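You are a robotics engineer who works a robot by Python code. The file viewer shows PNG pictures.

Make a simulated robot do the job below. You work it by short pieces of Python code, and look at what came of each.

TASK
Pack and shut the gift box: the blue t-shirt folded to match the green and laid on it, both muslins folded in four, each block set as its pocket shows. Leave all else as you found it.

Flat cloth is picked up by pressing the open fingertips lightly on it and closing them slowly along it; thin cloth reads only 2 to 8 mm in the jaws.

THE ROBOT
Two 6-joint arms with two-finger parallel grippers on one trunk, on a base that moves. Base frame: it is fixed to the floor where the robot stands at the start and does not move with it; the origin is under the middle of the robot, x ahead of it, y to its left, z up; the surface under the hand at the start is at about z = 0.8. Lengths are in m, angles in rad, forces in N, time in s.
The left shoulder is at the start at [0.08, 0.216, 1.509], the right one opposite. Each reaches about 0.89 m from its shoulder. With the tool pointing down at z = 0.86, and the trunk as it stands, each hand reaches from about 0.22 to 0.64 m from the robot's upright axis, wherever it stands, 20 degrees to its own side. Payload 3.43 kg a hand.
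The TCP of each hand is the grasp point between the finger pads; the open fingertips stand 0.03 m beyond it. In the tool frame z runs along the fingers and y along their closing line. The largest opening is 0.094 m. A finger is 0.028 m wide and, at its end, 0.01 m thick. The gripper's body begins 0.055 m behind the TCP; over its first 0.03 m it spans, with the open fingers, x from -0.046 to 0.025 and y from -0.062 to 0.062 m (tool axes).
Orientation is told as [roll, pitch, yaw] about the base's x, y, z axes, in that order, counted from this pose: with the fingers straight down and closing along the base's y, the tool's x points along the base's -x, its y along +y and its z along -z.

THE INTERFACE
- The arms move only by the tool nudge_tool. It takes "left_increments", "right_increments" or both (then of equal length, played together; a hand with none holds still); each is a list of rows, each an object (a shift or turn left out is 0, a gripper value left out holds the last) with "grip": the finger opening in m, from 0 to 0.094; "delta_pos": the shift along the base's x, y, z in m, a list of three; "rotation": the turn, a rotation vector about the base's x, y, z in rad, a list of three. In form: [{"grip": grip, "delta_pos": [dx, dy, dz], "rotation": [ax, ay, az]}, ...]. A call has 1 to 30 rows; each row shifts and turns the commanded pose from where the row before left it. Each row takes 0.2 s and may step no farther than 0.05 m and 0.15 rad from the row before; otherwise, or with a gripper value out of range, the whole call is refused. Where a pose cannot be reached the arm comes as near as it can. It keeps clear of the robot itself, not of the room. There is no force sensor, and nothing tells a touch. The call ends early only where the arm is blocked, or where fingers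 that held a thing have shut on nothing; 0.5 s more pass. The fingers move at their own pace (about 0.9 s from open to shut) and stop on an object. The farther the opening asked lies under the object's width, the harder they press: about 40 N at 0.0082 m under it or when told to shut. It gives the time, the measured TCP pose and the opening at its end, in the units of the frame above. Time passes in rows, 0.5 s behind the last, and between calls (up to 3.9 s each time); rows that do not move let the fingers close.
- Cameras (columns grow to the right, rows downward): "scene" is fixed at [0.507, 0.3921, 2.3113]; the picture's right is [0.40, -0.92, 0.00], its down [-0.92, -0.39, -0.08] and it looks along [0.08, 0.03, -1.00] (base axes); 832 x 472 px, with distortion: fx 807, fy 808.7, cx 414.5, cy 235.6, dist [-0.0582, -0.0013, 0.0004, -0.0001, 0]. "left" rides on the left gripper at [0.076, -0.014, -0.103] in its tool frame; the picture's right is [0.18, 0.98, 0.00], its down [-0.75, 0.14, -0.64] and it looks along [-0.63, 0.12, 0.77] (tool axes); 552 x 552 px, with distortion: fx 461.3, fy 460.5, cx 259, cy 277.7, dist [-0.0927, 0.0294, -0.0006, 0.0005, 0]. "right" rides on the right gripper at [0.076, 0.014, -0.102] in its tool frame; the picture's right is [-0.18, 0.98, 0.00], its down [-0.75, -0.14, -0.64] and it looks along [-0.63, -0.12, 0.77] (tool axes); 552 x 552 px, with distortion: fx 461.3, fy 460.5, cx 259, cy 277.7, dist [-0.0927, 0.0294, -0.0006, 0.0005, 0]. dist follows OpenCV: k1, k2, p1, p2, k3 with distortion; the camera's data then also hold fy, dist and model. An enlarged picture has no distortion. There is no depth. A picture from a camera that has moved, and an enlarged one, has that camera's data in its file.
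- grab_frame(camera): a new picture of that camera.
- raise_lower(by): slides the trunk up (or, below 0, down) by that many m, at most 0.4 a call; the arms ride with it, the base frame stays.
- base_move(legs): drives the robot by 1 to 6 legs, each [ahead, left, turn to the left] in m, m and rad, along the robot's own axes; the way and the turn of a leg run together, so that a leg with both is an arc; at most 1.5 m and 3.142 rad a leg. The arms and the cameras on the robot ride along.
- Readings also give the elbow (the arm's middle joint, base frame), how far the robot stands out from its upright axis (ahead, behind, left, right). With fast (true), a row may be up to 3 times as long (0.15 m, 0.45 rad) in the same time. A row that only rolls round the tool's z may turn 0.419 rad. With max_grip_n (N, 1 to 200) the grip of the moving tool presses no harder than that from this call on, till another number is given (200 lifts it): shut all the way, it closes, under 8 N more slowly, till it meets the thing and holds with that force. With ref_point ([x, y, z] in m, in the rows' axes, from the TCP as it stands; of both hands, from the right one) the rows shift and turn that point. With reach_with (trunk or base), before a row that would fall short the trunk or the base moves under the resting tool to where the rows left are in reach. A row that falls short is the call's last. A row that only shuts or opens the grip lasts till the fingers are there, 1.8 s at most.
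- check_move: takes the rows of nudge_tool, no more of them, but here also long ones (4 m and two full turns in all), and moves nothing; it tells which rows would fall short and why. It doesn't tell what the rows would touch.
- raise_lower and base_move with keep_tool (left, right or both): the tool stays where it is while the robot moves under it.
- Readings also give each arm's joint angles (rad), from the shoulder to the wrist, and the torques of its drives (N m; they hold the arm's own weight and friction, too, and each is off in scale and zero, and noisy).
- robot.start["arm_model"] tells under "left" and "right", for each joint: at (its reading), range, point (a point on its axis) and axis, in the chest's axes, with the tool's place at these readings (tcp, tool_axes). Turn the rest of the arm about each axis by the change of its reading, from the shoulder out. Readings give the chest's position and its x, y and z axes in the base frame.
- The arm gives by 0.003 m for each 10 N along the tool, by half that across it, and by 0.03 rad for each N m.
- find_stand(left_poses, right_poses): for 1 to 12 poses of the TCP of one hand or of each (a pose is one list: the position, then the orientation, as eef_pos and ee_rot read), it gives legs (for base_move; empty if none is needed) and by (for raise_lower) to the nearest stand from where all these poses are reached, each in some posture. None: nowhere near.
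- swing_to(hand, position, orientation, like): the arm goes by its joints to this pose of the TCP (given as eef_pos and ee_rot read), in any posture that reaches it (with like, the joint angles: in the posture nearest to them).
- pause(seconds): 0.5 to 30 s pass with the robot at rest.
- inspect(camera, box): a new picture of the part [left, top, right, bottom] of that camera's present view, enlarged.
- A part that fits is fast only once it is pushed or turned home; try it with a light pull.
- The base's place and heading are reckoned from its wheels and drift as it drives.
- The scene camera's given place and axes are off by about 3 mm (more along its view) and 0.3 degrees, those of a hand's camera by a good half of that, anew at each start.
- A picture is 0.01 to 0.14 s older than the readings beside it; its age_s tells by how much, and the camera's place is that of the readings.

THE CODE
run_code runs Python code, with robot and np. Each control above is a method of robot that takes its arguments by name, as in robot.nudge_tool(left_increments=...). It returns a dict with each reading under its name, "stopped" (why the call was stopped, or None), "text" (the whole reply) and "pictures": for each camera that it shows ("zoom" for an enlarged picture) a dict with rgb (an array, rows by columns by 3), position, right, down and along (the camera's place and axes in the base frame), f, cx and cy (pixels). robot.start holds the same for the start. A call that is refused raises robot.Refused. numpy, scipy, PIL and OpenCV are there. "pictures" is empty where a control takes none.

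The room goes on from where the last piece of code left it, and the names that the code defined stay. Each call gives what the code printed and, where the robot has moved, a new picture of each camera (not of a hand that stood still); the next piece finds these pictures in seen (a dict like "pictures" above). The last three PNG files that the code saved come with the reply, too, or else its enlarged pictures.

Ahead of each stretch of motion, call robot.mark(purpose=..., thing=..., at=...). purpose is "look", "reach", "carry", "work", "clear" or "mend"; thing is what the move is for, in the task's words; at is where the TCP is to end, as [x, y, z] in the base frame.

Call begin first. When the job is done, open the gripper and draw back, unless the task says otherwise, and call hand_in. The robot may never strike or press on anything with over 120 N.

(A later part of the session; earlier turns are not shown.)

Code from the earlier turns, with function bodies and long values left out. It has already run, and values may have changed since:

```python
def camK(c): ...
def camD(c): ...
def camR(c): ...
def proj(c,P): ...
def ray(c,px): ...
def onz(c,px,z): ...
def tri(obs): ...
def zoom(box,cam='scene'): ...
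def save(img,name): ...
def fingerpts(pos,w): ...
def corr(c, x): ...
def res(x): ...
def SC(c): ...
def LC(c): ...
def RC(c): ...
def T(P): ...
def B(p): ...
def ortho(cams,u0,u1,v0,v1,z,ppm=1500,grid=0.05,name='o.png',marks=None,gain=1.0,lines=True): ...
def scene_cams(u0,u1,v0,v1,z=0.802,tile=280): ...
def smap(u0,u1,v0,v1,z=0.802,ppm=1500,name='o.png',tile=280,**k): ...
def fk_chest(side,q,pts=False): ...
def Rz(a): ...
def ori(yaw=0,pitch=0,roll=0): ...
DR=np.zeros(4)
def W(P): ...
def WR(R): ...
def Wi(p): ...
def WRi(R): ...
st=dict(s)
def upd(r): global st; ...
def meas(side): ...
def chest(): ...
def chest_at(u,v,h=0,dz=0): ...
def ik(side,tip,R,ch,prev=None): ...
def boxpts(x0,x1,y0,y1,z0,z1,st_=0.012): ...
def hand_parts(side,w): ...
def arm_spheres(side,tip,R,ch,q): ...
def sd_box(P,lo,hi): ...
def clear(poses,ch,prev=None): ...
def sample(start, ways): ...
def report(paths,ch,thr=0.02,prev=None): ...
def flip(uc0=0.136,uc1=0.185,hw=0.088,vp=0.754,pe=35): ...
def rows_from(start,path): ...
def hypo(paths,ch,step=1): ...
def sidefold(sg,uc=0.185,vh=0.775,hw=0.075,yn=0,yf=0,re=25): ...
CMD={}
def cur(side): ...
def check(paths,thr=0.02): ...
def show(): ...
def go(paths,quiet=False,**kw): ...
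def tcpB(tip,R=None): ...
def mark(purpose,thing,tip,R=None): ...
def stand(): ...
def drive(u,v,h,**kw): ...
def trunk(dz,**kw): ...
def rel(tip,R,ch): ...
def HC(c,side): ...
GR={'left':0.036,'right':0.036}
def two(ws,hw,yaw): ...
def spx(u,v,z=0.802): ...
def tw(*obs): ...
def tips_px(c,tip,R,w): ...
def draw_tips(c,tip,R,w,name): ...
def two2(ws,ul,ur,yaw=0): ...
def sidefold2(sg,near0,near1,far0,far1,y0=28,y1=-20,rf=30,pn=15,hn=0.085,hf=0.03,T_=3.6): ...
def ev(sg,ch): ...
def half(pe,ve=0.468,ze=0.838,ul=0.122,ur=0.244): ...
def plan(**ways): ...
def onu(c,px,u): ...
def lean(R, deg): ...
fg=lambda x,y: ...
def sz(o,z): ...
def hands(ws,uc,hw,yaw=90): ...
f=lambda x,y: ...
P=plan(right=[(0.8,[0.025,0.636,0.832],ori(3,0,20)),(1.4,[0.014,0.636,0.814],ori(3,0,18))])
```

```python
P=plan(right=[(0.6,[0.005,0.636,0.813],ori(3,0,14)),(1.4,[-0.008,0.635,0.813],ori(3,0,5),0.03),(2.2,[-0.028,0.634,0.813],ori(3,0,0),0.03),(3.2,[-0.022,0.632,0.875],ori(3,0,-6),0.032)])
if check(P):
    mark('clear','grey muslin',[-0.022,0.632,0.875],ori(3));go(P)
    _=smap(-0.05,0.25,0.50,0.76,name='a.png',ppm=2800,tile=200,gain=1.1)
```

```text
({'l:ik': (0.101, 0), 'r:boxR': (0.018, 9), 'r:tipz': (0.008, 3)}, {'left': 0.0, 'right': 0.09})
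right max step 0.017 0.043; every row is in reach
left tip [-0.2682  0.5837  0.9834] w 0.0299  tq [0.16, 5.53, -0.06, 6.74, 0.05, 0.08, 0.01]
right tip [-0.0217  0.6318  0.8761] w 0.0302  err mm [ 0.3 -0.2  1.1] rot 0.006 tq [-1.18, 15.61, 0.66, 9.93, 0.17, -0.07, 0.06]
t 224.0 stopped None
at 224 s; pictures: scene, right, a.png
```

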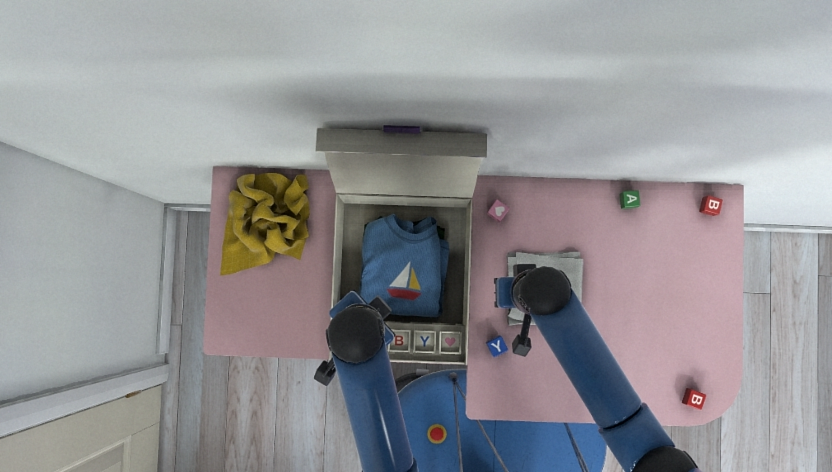

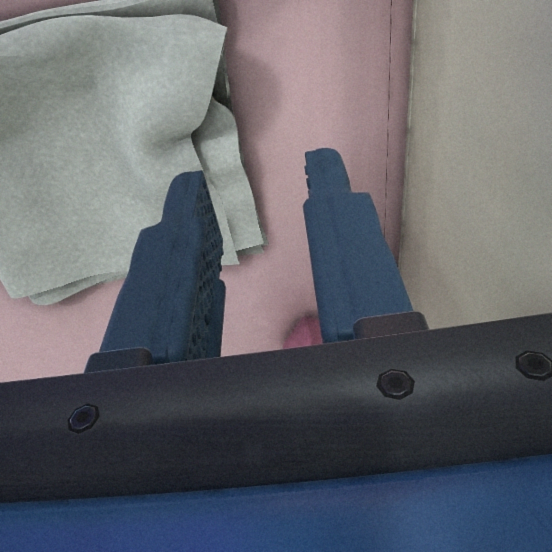

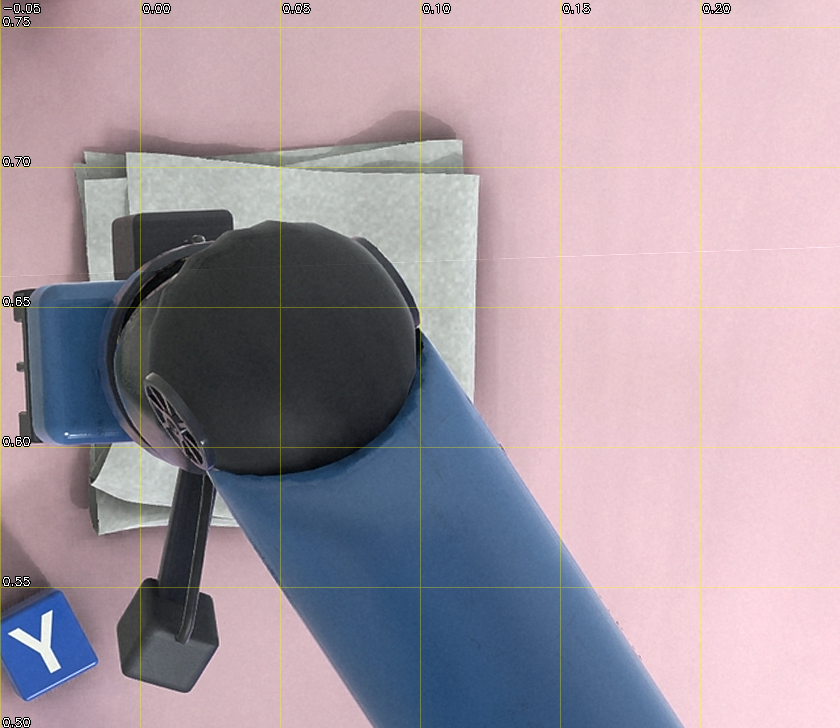

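```python
cr=HC(zoom([0,0,320,320],'right'),'right')
_=ortho(cr,-0.05,0.10,0.56,0.72,0.808,ppm=5000,grid=0.01,name='a.png',gain=1.2)
```

```text
at 224 s; pictures: a.png
```

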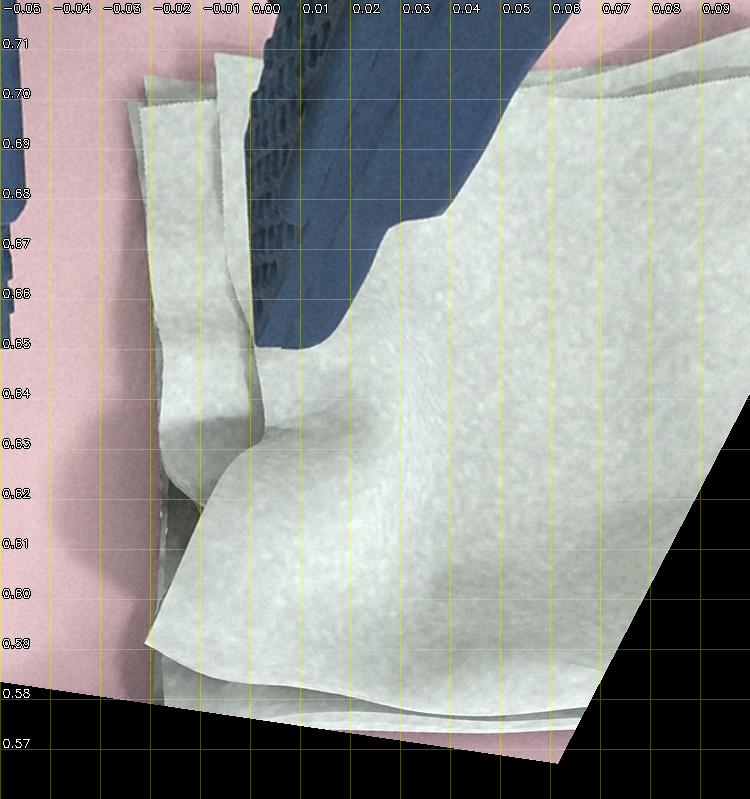

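```python
P=plan(right=[(2.4,[0.05,0.58,0.845],ori(90,0),0.036)])
if check(P):
    mark('reach','folded grey muslin',[0.05,0.58,0.803],ori(90));go(P)
    cr=HC(zoom([110,0,430,320],'right'),'right')
    _=ortho(cr,-0.03,0.13,0.54,0.66,0.808,ppm=5000,grid=0.01,name='a.png',gain=1.2)
```

```text
({'l:ik': (0.101, 0)}, {'left': 0.0, 'right': 0.14})
right max step 0.008 0.136; every row is in reach
left tip [-0.2682  0.5837  0.9834] w 0.0299  tq [0.17, 5.54, -0.05, 6.67, 0.05, 0.07, 0.0]
right tip [0.0499 0.5795 0.8454] w 0.0364  err mm [-0.1 -0.5  0.4] rot 0.005 tq [-0.21, 10.88, 0.56, 10.3, 0.08, -0.07, 0.1]
t 227.9 stopped None
at 228 s; pictures: scene, right, a.png
```

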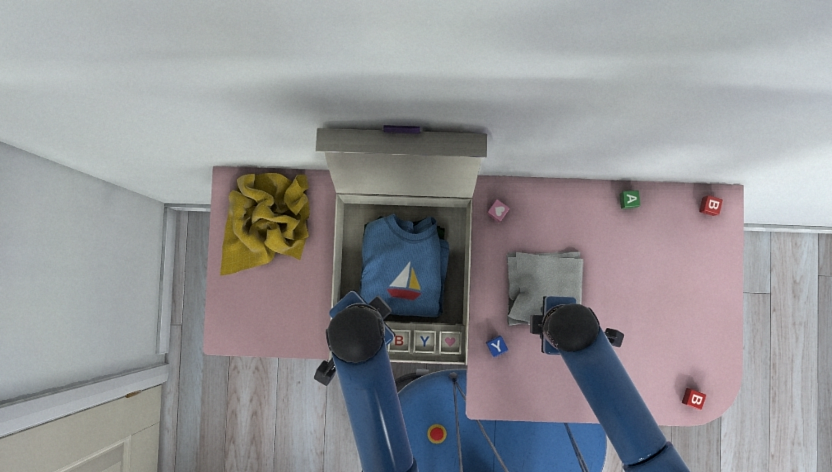

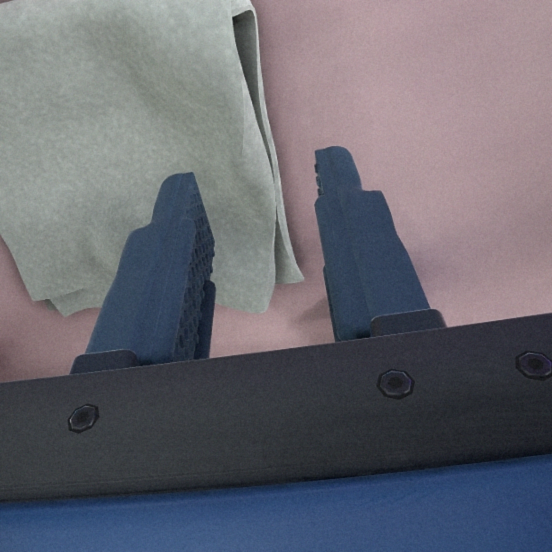

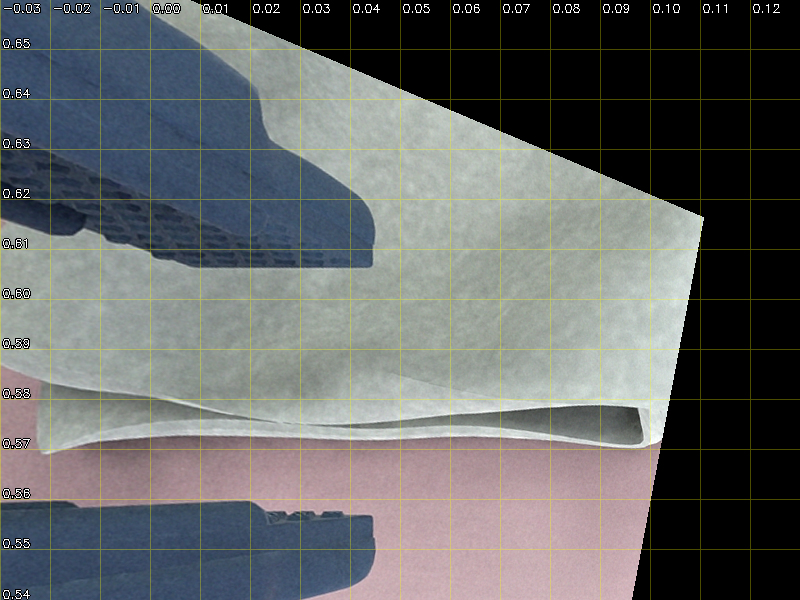

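```python
c0=np.array([0.05,0.582,0.8015])
P=plan(right=[(0.6,c0+[0,0,0.018]),(1.2,c0),(1.4,),(1.6,c0,None,0.032),(3.0,c0+[0,0.014,0],None,0.0),(3.2,c0+[0,0.015,0]),(3.6,)])
if check(P):
    go(P)
    if st['right_width']>0.0019:
        P=plan(right=[(0.6,[0.05,0.602,0.83],ori(90,3)),(1.6,[0.05,0.63,0.91],ori(90,15)),(2.6,[0.04,0.655,0.98],ori(90,28))])
        if check(P):
            mark('carry','folded grey muslin',[-0.216,0.635,0.875],ori(90));go(P)
            _=smap(-0.08,0.22,0.52,0.78,name='a.png',ppm=2800,tile=200,gain=1.1,z=0.92)
```

```text
({'l:ik': (0.101, 0), 'r:tipz': (-0.001, 5)}, {'left': 0.0, 'right': 0.04})
right max step 0.01 0.0; every row is in reach
left tip [-0.2681  0.5834  0.9835] w 0.0299  tq [0.2, 5.7, -0.04, 6.7, 0.05, 0.08, 0.01]
right tip [0.0498 0.5965 0.8025] w 0.0025  err mm [-0.2 -0.5  1. ] rot 0.005 tq [-0.02, 11.46, 0.4, 10.12, 0.06, 0.01, 0.17]
t 232.1 stopped None
({'l:ik': (0.101, 0), 'r:tipz': (0.006, 0)}, {'left': 0.0, 'right': 0.06})
right max step 0.018 0.054; every row is in reach
left tip [-0.2682  0.5837  0.9834] w 0.0299  tq [0.16, 5.62, -0.03, 6.68, 0.06, 0.09, 0.0]
right tip [0.0399 0.6547 0.9805] w 0.0025  err mm [-0.1 -0.3  0.5] rot 0.004 tq [-1.02, 10.03, -0.2, 11.29, -0.34, 0.43, 0.16]
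t 235.2 stopped None
at 235 s; pictures: scene, right, a.png
```

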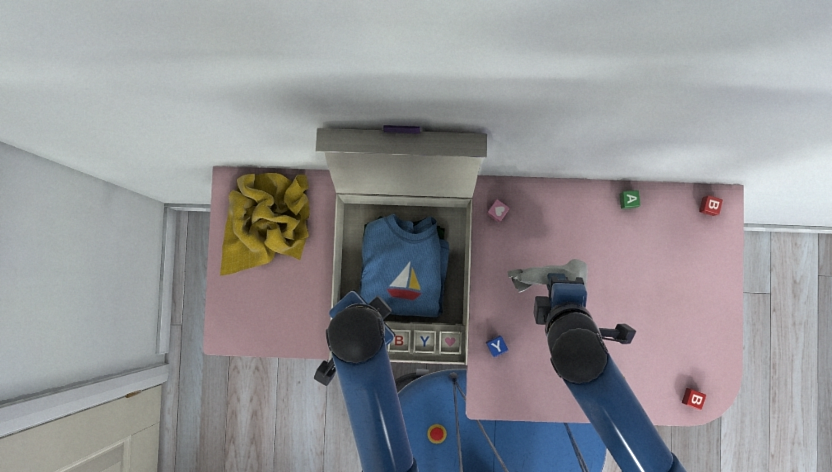

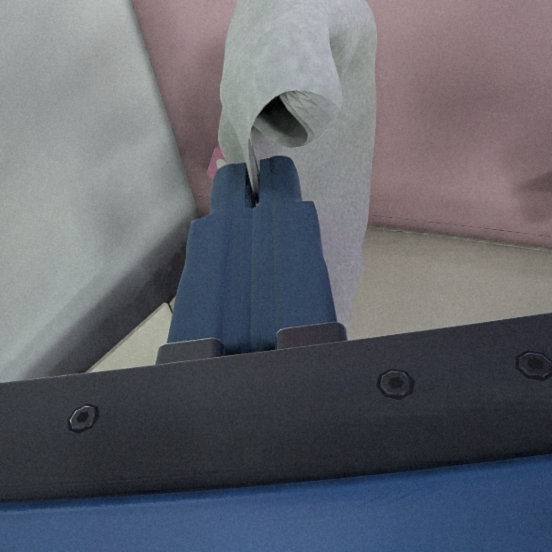

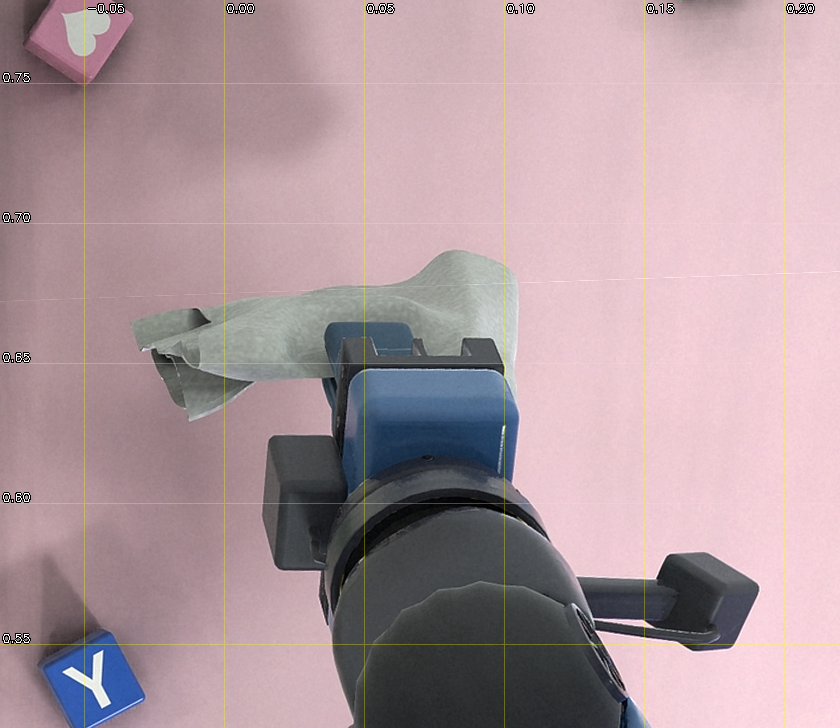

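```python
za=zoom([190,0,400,210],'right');zb_=zoom([500,245,600,305])
```

```text
at 236 s; pictures: 394_zoom.png, 395_zoom.png
```

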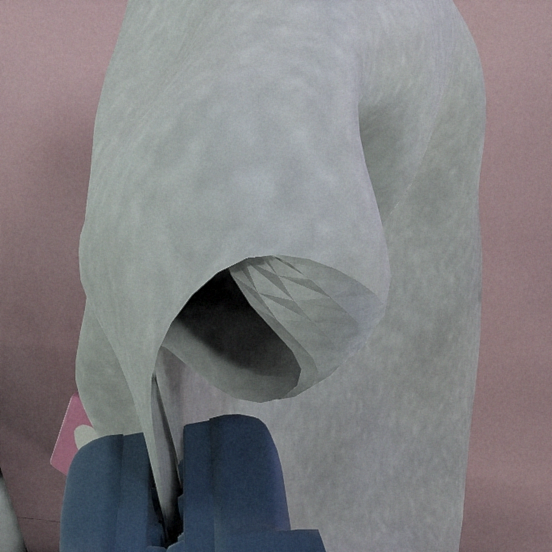

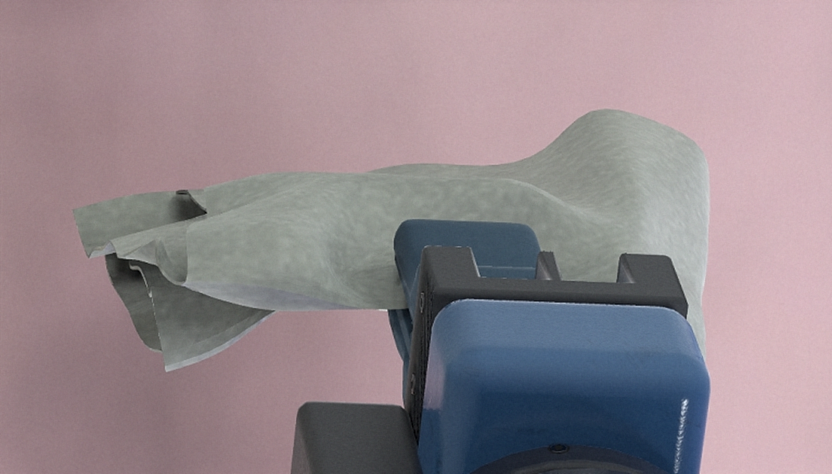

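```python
P=plan(right=[(1.6,[0.145,0.68,1.075],ori(90,36))])
if check(P):
    go(P)
    drive(-0.34,0.22,0);show()
    _=smap(-0.37,-0.07,0.48,0.86,name='a.png',ppm=2500,tile=200,gain=1.5,z=0.98)
```

```text
({'l:ik': (0.101, 0)}, {'left': 0.0, 'right': 0.05})
right max step 0.022 0.022; every row is in reach
left tip [-0.268   0.5836  0.9835] w 0.0299  tq [0.09, 5.61, -0.02, 6.7, 0.03, 0.08, 0.01]
right tip [0.1446 0.6795 1.0761] w 0.0025  err mm [-0.4 -0.5  1.1] rot 0.007 tq [1.04, 9.04, -1.07, 10.96, -0.05, 0.42, 0.01]
t 237.7 stopped None
stand [-0.3523  0.2202 -0.0433 -0.0214] None
left tip [-0.6382  0.6073  0.9823] w 0.0299  tq [-0.01, 6.16, -0.07, 6.74, 0.12, 0.13, 0.0]
right tip [-0.2257  0.7042  1.0757] w 0.0025  tq [-0.36, 8.02, -0.05, 10.59, -0.25, 0.6, 0.03]
t 240.1 stopped None
at 240 s; pictures: scene, right, left, a.png
```

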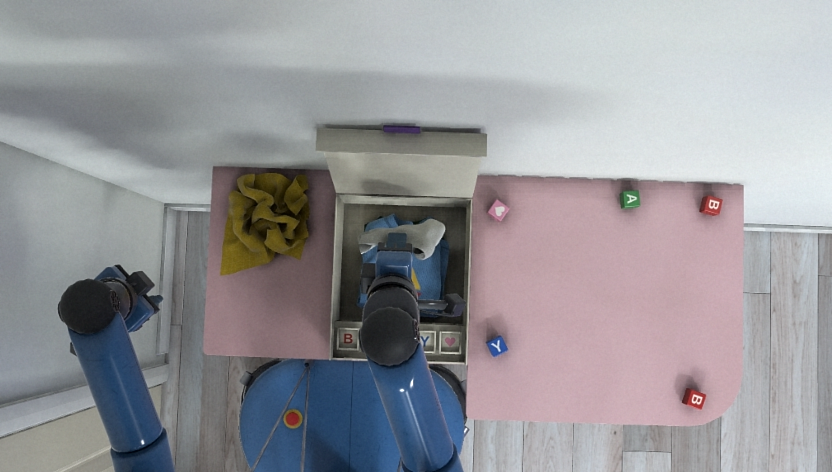

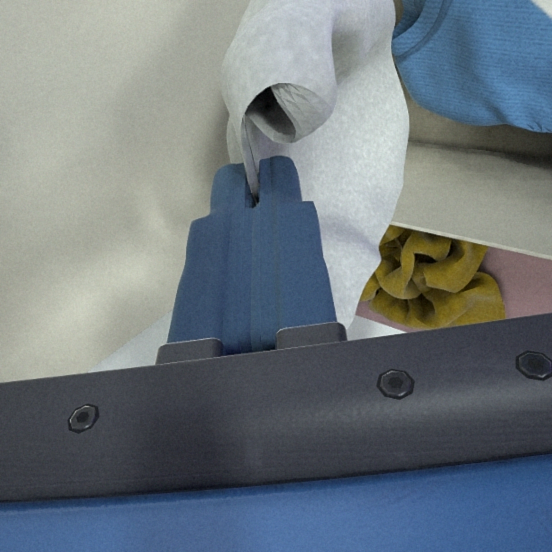

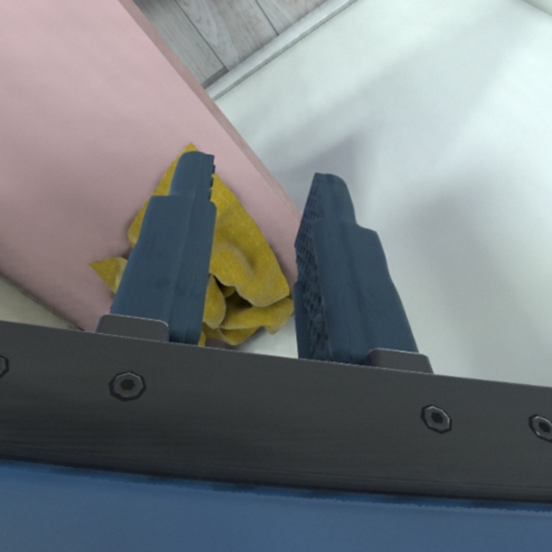

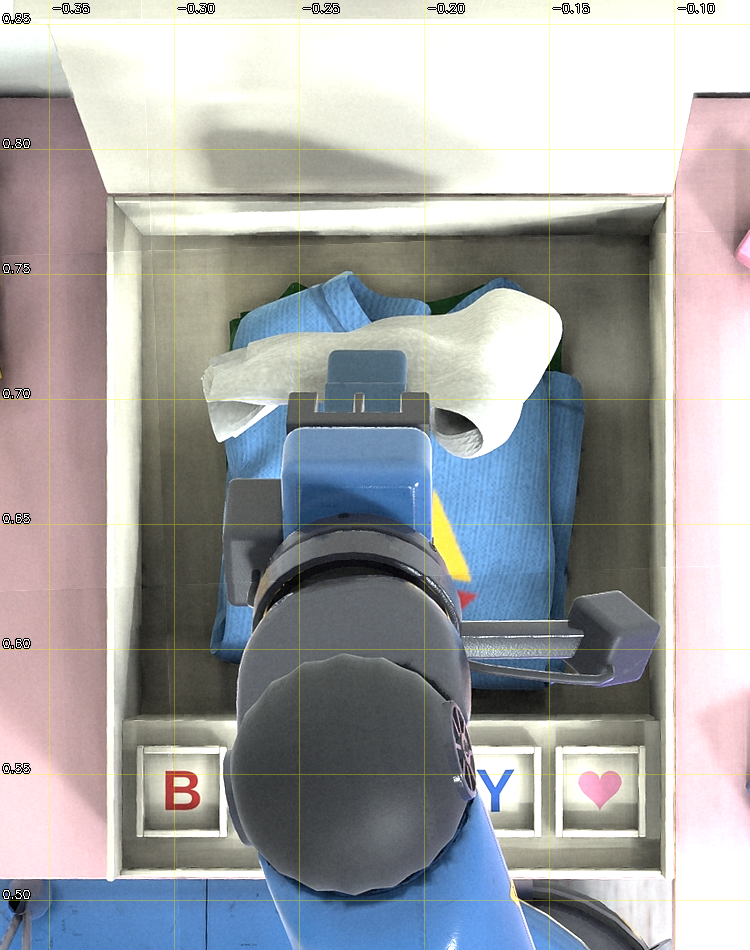

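```python
DR[:2]+=[0.0055,0.0];CMD.clear();GR['right']=0.0
u=-0.218
P=plan(right=[(1.0,[u,0.748,0.995],ori(89,42)),(1.6,[u,0.75,0.962],ori(89,44)),(2.2,[u,0.725,0.94],ori(89,44)),(3.0,[u,0.68,0.908],ori(90,38)),(4.0,[u,0.632,0.874],ori(90,28))])
if check(P):
    go(P)
    _=smap(-0.37,-0.07,0.48,0.86,name='a.png',ppm=2500,tile=200,gain=1.5,z=0.86)
```

```text
({'l:ik': (0.101, 0), 'r:body': (0.017, 13)}, {'left': 0.0, 'right': 0.1})
right max step 0.022 0.041; every row is in reach
left tip [-0.6289  0.608   0.983 ] w 0.0299  tq [0.22, 6.4, -0.08, 6.71, 0.05, 0.08, 0.0]
right tip [-0.2143  0.6337  0.8734] w 0.0025  err mm [ 3.7  1.7 -0.6] rot 0.005 tq [0.62, 3.56, 0.3, 12.84, -0.02, 0.33, 0.07]
t 247.0 stopped None
at 247 s; pictures: scene, right, a.png
```

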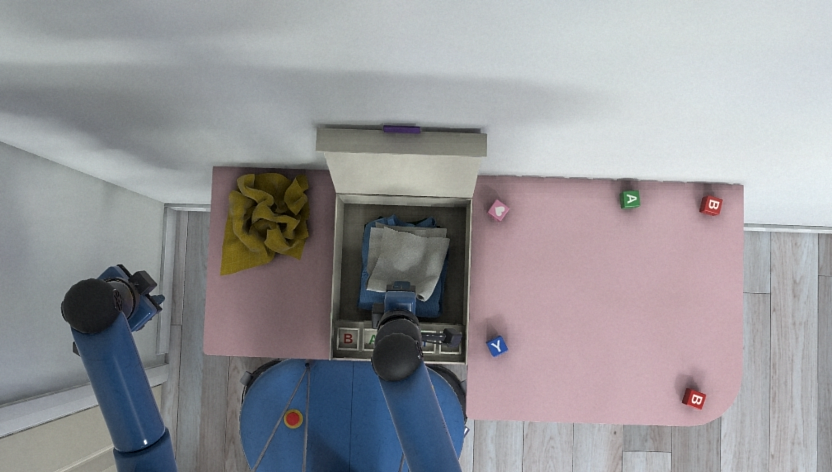

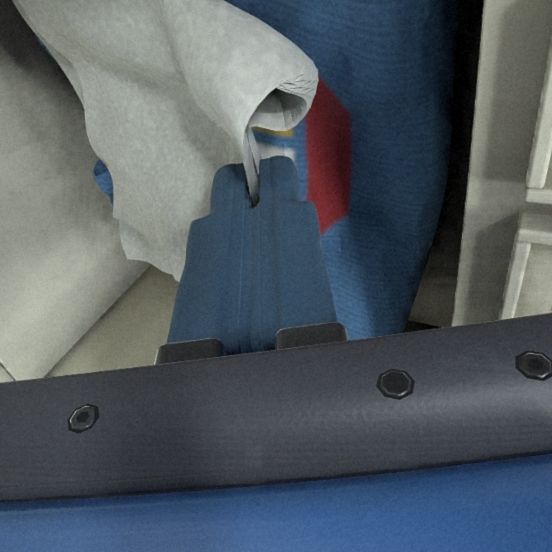

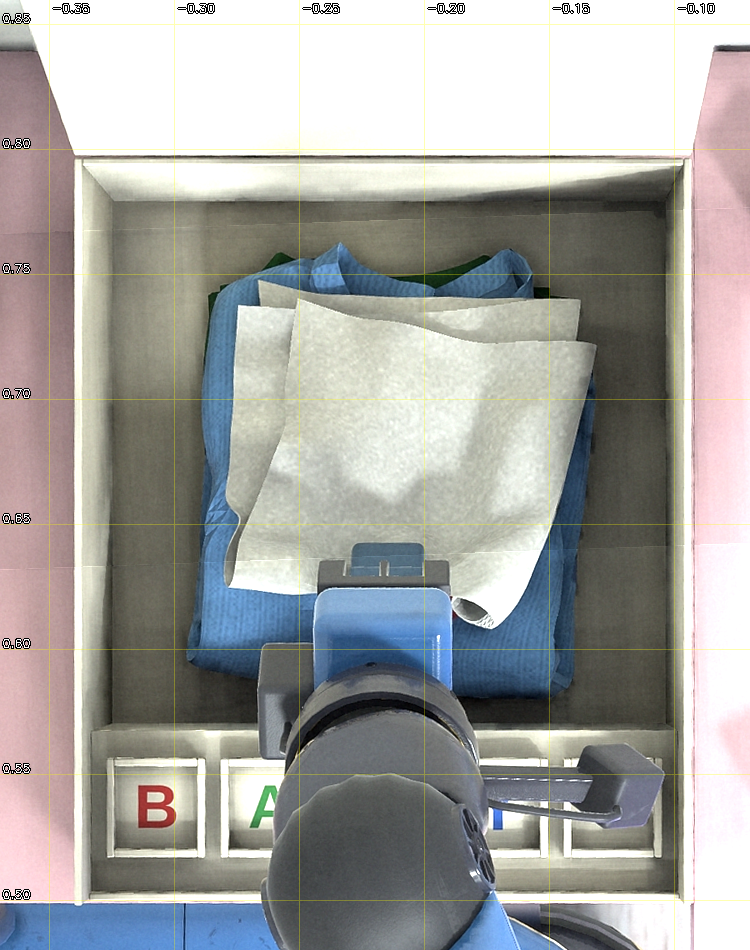

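```python
P=plan(right=[(0.8,[u-0.003,0.625,0.871],ori(90,16),0.026),(1.6,[u-0.003,0.606,0.873],ori(90,8),0.026),(2.4,[u-0.003,0.602,0.925],ori(88,8),0.03),(3.2,[u-0.05,0.60,0.97],ori(80,10),0.03)])
if check(P):
    mark('clear','folded grey muslin',[u-0.05,0.60,0.97],ori(80));go(P)
    _=smap(-0.60,-0.07,0.48,0.86,name='a.png',ppm=2000,tile=200,gain=1.4,z=0.86)
```

```text
({'l:ik': (0.101, 0), 'r:shelf': (-0.0, 8), 'r:body': (0.016, 1)}, {'left': 0.0, 'right': 0.09})
right max step 0.02 0.061; every row is in reach
left tip [-0.6289  0.608   0.983 ] w 0.0299  tq [0.22, 6.33, -0.04, 6.71, 0.07, 0.1, -0.01]
right tip [-0.2646  0.6011  0.9701] w 0.0302  err mm [3.4 1.1 0.1] rot 0.001 tq [0.49, 8.19, -0.24, 11.25, 0.1, 0.15, 0.07]
t 250.7 stopped None
at 251 s; pictures: scene, right, a.png
```

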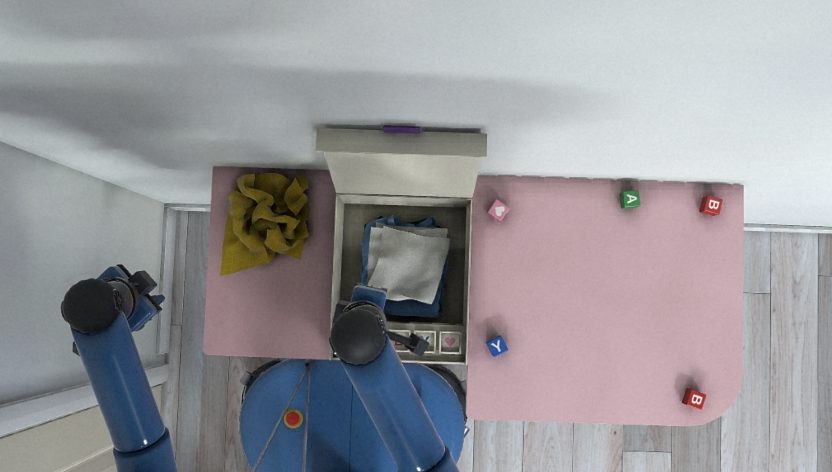

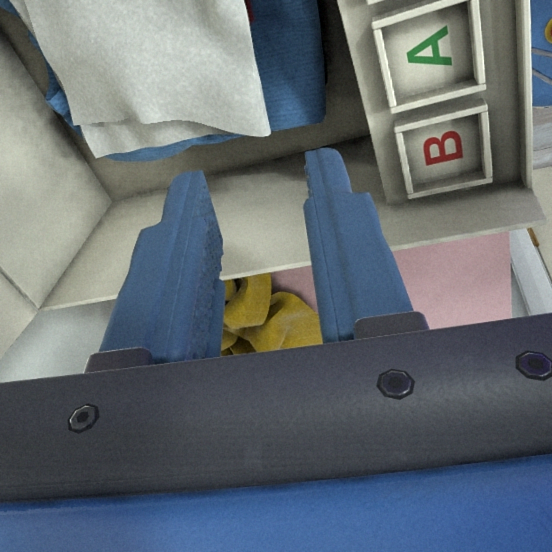

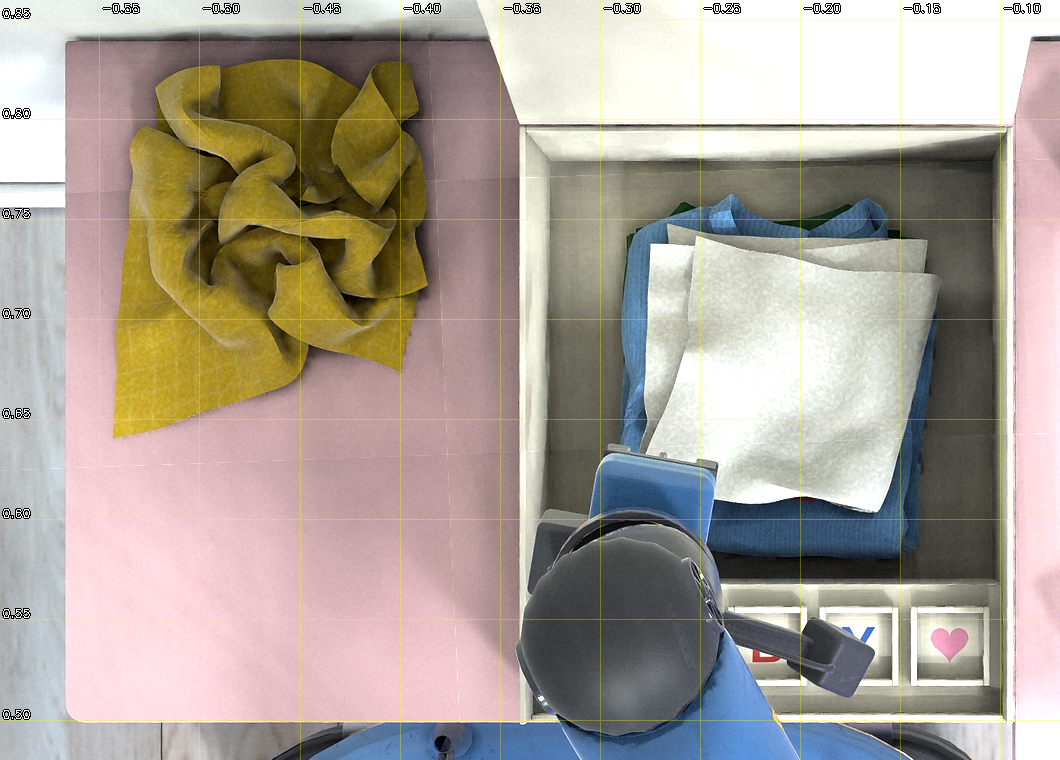

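```python
_=smap(-0.59,-0.36,0.62,0.80,name='c.png',ppm=4500,tile=140,gain=1.7,z=0.803,grid=0.02,lines=True)
CMD.clear();GR['left']=0.03
gL=(np.array([-0.544,0.655,0.8]),ori(-73),0.03);gR=(np.array([-0.4187,0.689,0.8]),lean(ori(67),4.5),0.03)
o,_=clear({'left':gL,'right':gR},chest());print({k:round(v,3) for k,v in o.items() if v<0.05 or 'ik' in k})
P=plan(left=[(1.2,[-0.575,0.635,0.92],ori(-66),0.03),(2.6,gL[0]+[-0.006,0,0.05],gL[1],0.03)],right=[(1.2,[-0.39,0.65,0.955],ori(70,8),0.03),(1.8,[-0.418,0.68,0.92],lean(ori(67),3)),(2.6,gR[0]+[0,0,0.055],gR[1],0.03)])
ok=check(P)
```

```text
{'l:ik': np.float64(0.609), 'l:tipz': -0.002, 'r:ik': np.float64(0.284), 'r:boxL': 0.004, 'r:tipz': -0.003, 'arms': 0.022}
({'l:ik': (0.112, 0), 'arms': (0.027, 12)}, {'left': 0.05, 'right': 0.17})
left max step 0.017 0.076; right max step 0.027 0.079; every row is in reach
at 251 s; pictures: scene, c.png
```

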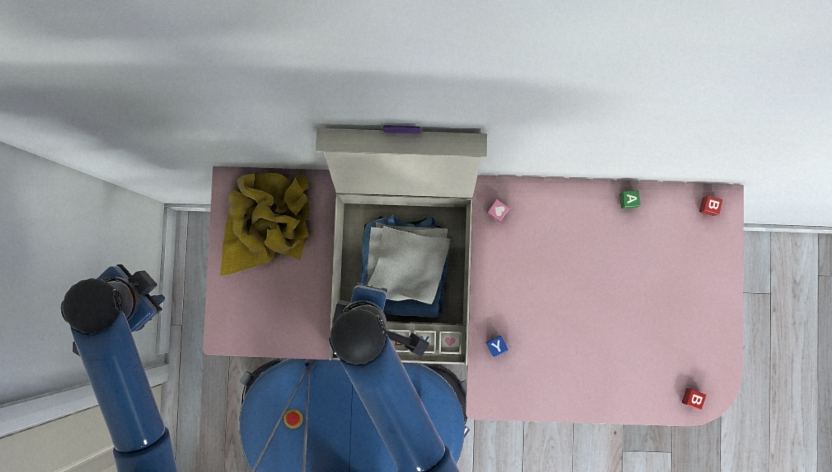

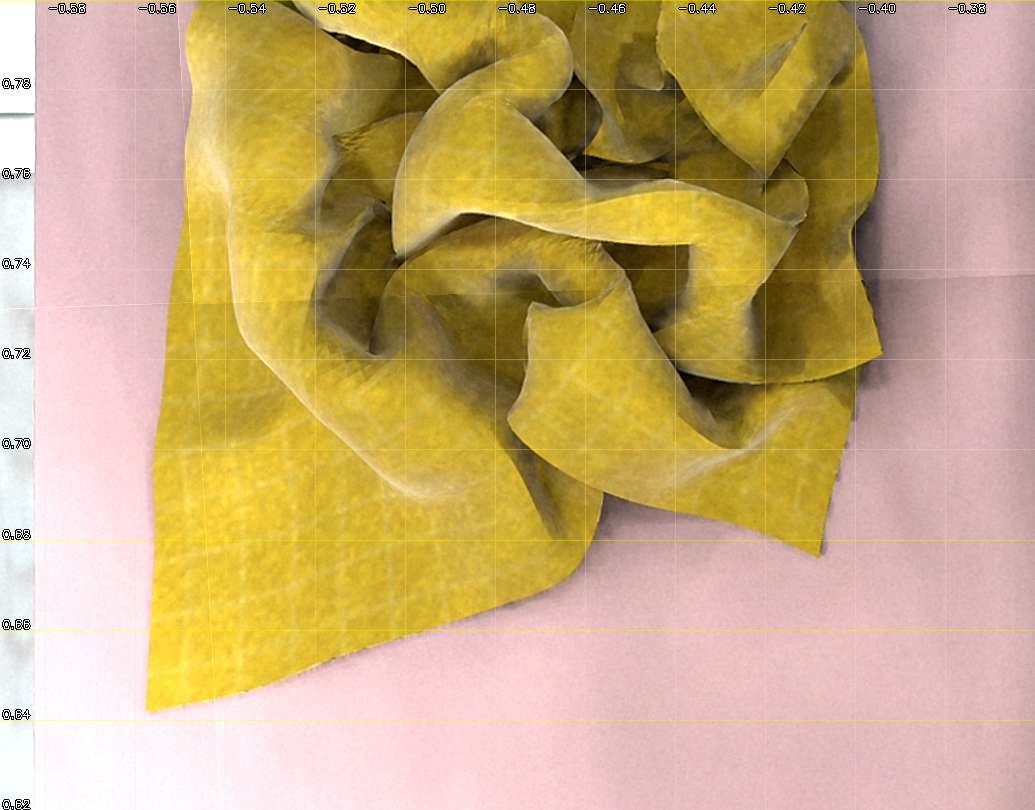

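```python
mark('reach','yellow muslin',gL[0],gL[1]);go(P)
cl=HC(zoom([130,0,410,280],'left'),'left');cr=HC(zoom([110,0,390,280],'right'),'right')
draw_tips(cl,gL[0]+[0,0,.003],gL[1],0.03,'a.png');draw_tips(cr,gR[0]+[0,0,.003],gR[1],0.03,'b.png')
```

```text
left tip [-0.5511  0.6561  0.8504] w 0.0299  err mm [-1.1  1.1  0.4] rot 0.003 tq [0.31, 9.09, -0.04, 6.5, 0.02, -0.03, 0.02]
right tip [-0.4182  0.6891  0.8548] w 0.0302  err mm [ 0.5  0.1 -0.2] rot 0.008 tq [0.15, 20.37, -0.21, 10.74, 0.04, -0.28, 0.19]
t 254.3 stopped None
at 254 s; pictures: scene, right, left, a.png, b.png
```

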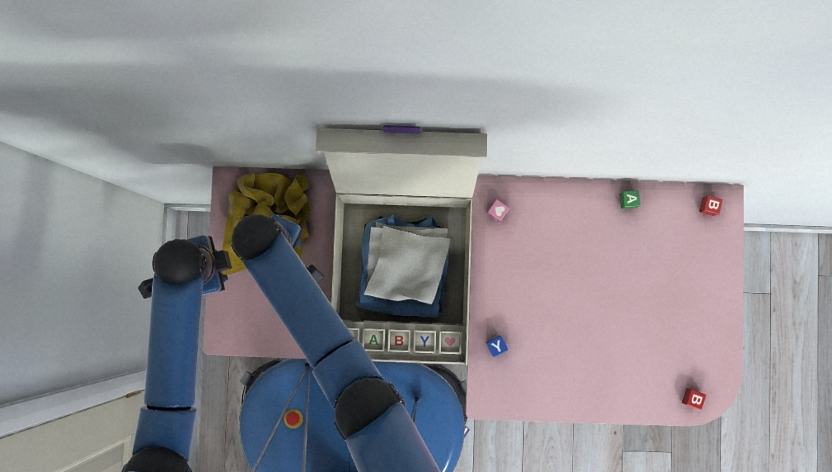

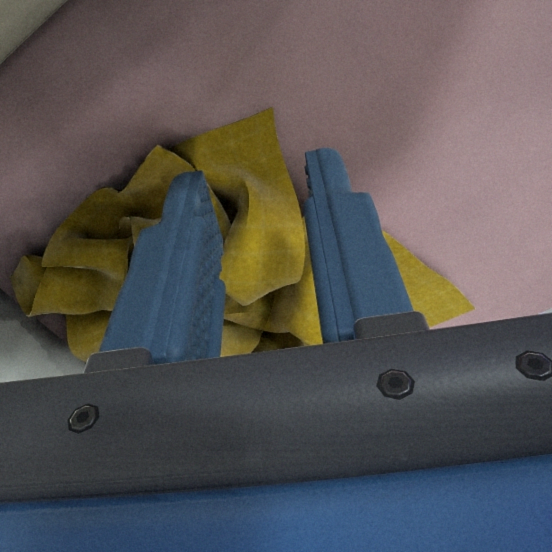

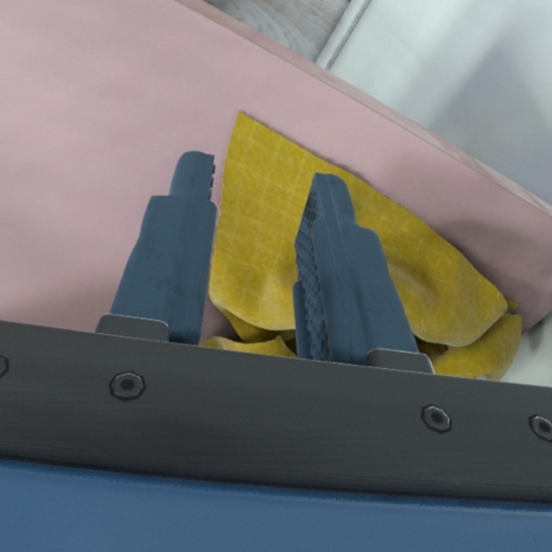

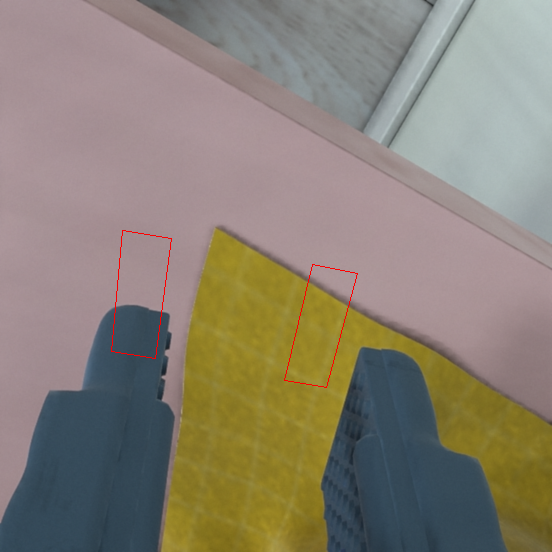

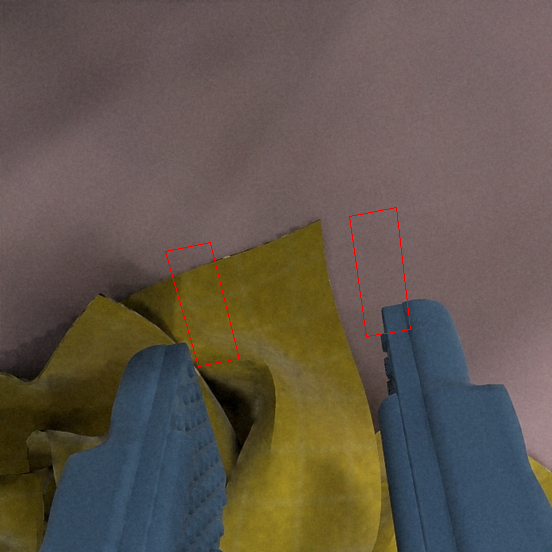

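```python
CMD.clear()
nL=np.array([-0.292,0.956,0]);nR=np.array([0.39,0.92,0])
a=gL[0]+[0.002,0.001,-0.0002];b=gR[0]-0.002*nR+[0,0,0.0008]
def pinch(c,n,d,R,w): return [(0.8,c+[0,0,0.014],R),(1.4,c),(1.6,),(1.8,c,None,w*0.88),(3.2,c+n*d*0.92,None,0.0),(3.4,c+n*d),(3.8,)]
P=plan(left=pinch(a,nL,0.012,gL[1],0.03),right=pinch(b,nR,0.011,gR[1],0.03))
if check(P):
    go(P,max_grip_n=25)
    za=zoom([160,100,400,340],'left');zb_=zoom([140,100,380,340],'right')
```

```text
({'l:tipz': (-0.002, 6), 'r:boxL': (0.005, 6), 'r:tipz': (-0.002, 6), 'arms': (0.018, 6)}, {'left': 0.04, 'right': 0.08})
left max step 0.011 0.001; right max step 0.012 0.003; every row is in reach
left tip [-0.5459  0.6672  0.8012] w 0.0018  err mm [-0.4 -0.3  1.4] rot 0.002 tq [0.28, 9.22, -0.02, 5.64, -0.04, 0.13, 0.02]
right tip [-0.4162  0.6971  0.8023] w 0.0018  err mm [-1.  -0.2  1.5] rot 0.004 tq [1.07, 19.32, -0.1, 7.97, -0.1, -0.12, 0.07]
t 259.0 stopped None
at 259 s; pictures: scene, right, left, 433_zoom.png, 434_zoom.png
```

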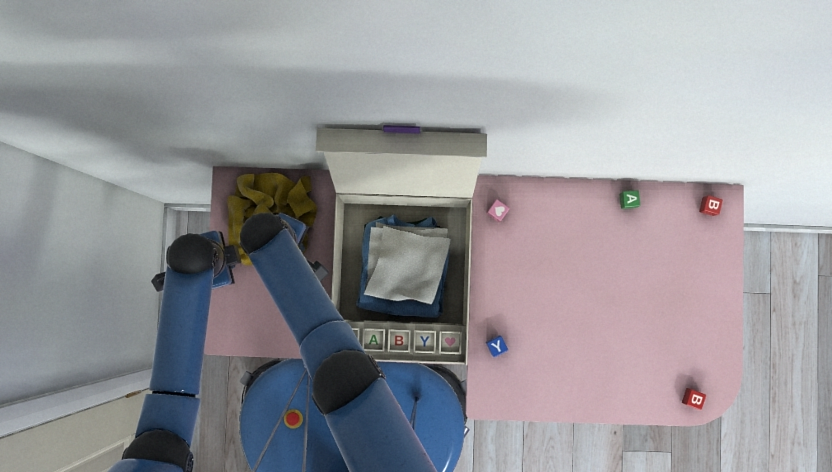

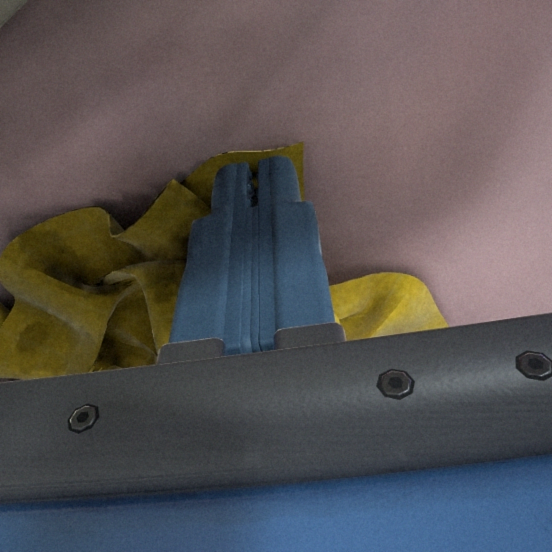

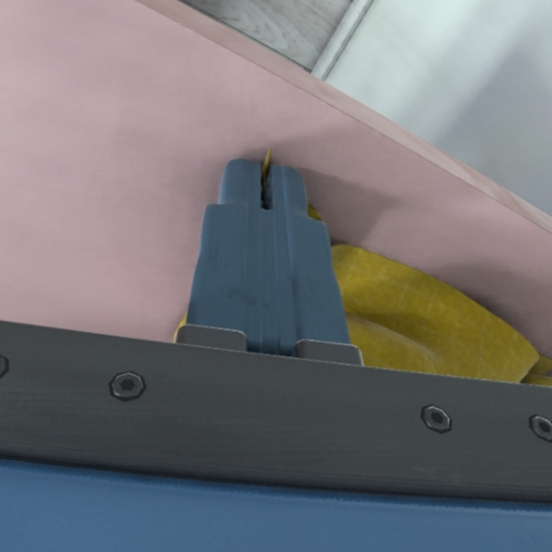

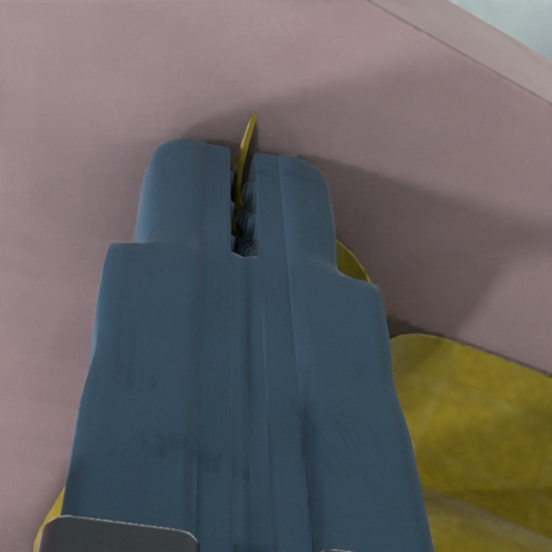

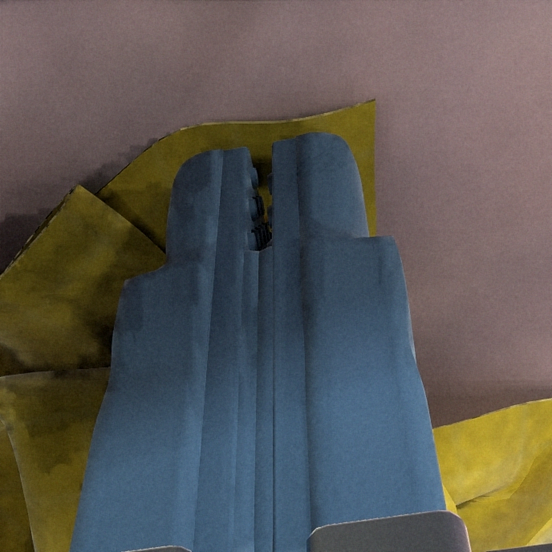

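```python
t,R,_=cur('right');tl=cur('left')[0]
P=plan(right=[(1.0,t+[0.002,-0.004,0.03],lean(ori(67),1))],left=[(1.0,tl+[-0.004,-0.003,0.012])])
go(P);zb_=zoom([140,60,400,320],'right')
```

```text
left tip [-0.5499  0.6644  0.812 ] w 0.0018  err mm [-0.4 -0.   0.2] rot 0.002 tq [0.14, 9.46, -0.04, 6.87, 0.0, -0.15, 0.01]
right tip [-0.413   0.6927  0.831 ] w 0.0018  err mm [ 0.2 -0.6  0.2] rot 0.006 tq [0.03, 21.15, 0.29, 10.47, -0.04, -0.35, 0.12]
t 260.5 stopped None
at 260 s; pictures: scene, right, left, 437_zoom.png
```

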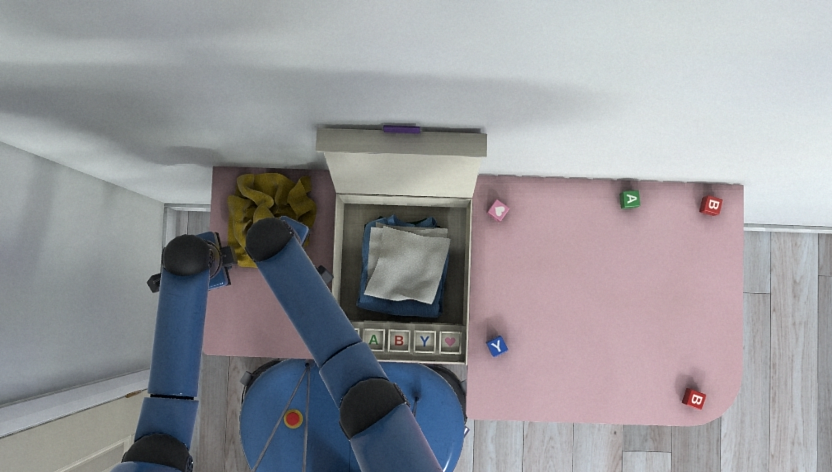

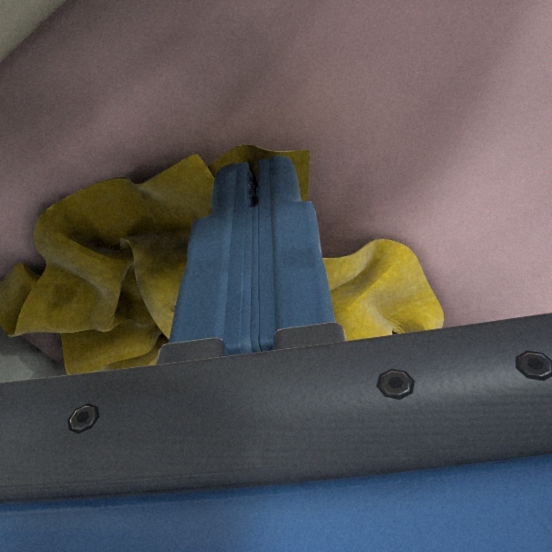

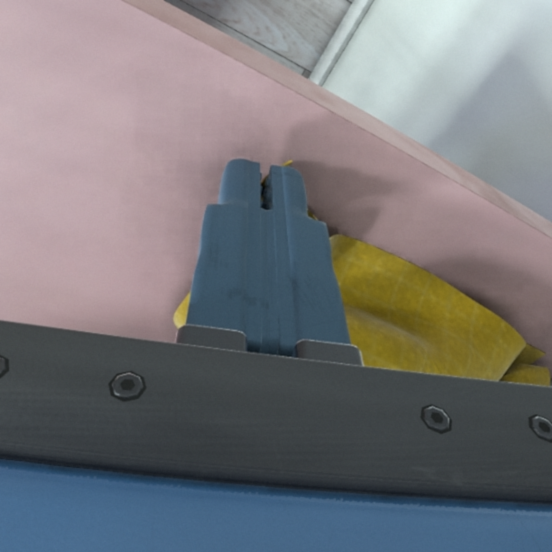

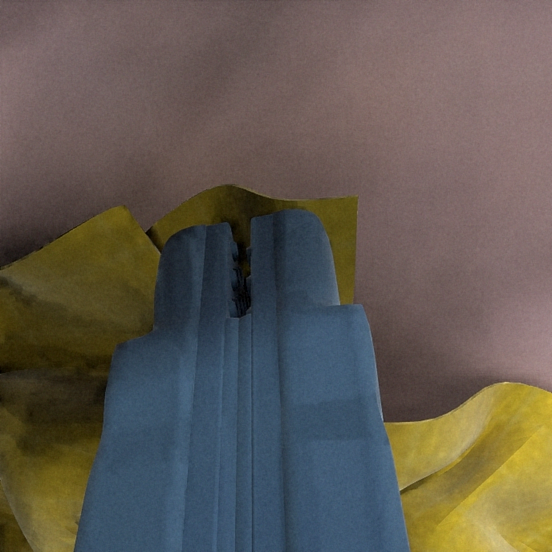

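```python
za=zoom([205,110,365,270],'left');zb_=zoom([190,215,290,285])
```

```text
at 260 s; pictures: 439_zoom.png, 440_zoom.png
```

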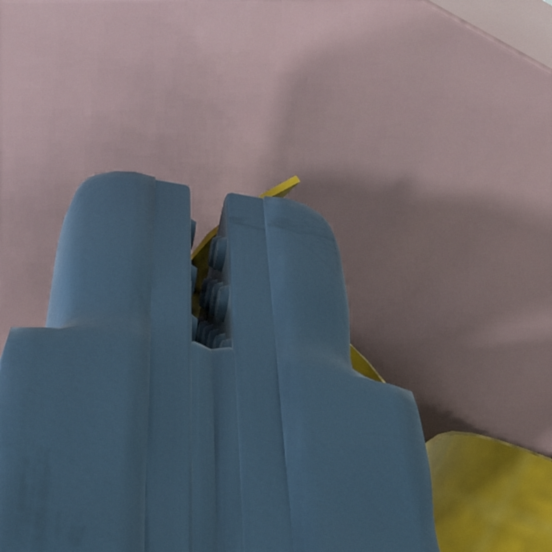

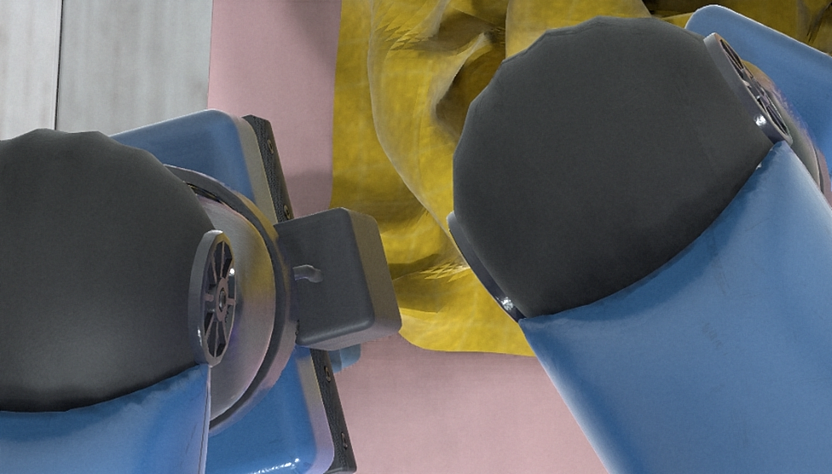

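```python
P=plan(left=[(1.0,[-0.552,0.664,0.85],ori(-76))],right=[(1.0,[-0.41,0.688,0.86],ori(70))])
go(P);za=zoom([160,80,420,340],'left')
```

```text
left tip [-0.5523  0.6638  0.8503] w 0.0018  err mm [-0.3 -0.2  0.3] rot 0.004 tq [-0.01, 9.35, -0.05, 6.47, 0.03, -0.02, 0.02]
right tip [-0.4103  0.6878  0.8599] w 0.0018  err mm [-0.3 -0.2 -0.1] rot 0.003 tq [-0.83, 19.31, 0.4, 10.27, 0.03, -0.31, 0.13]
t 262.0 stopped None
at 262 s; pictures: scene, right, left, 442_zoom.png
```

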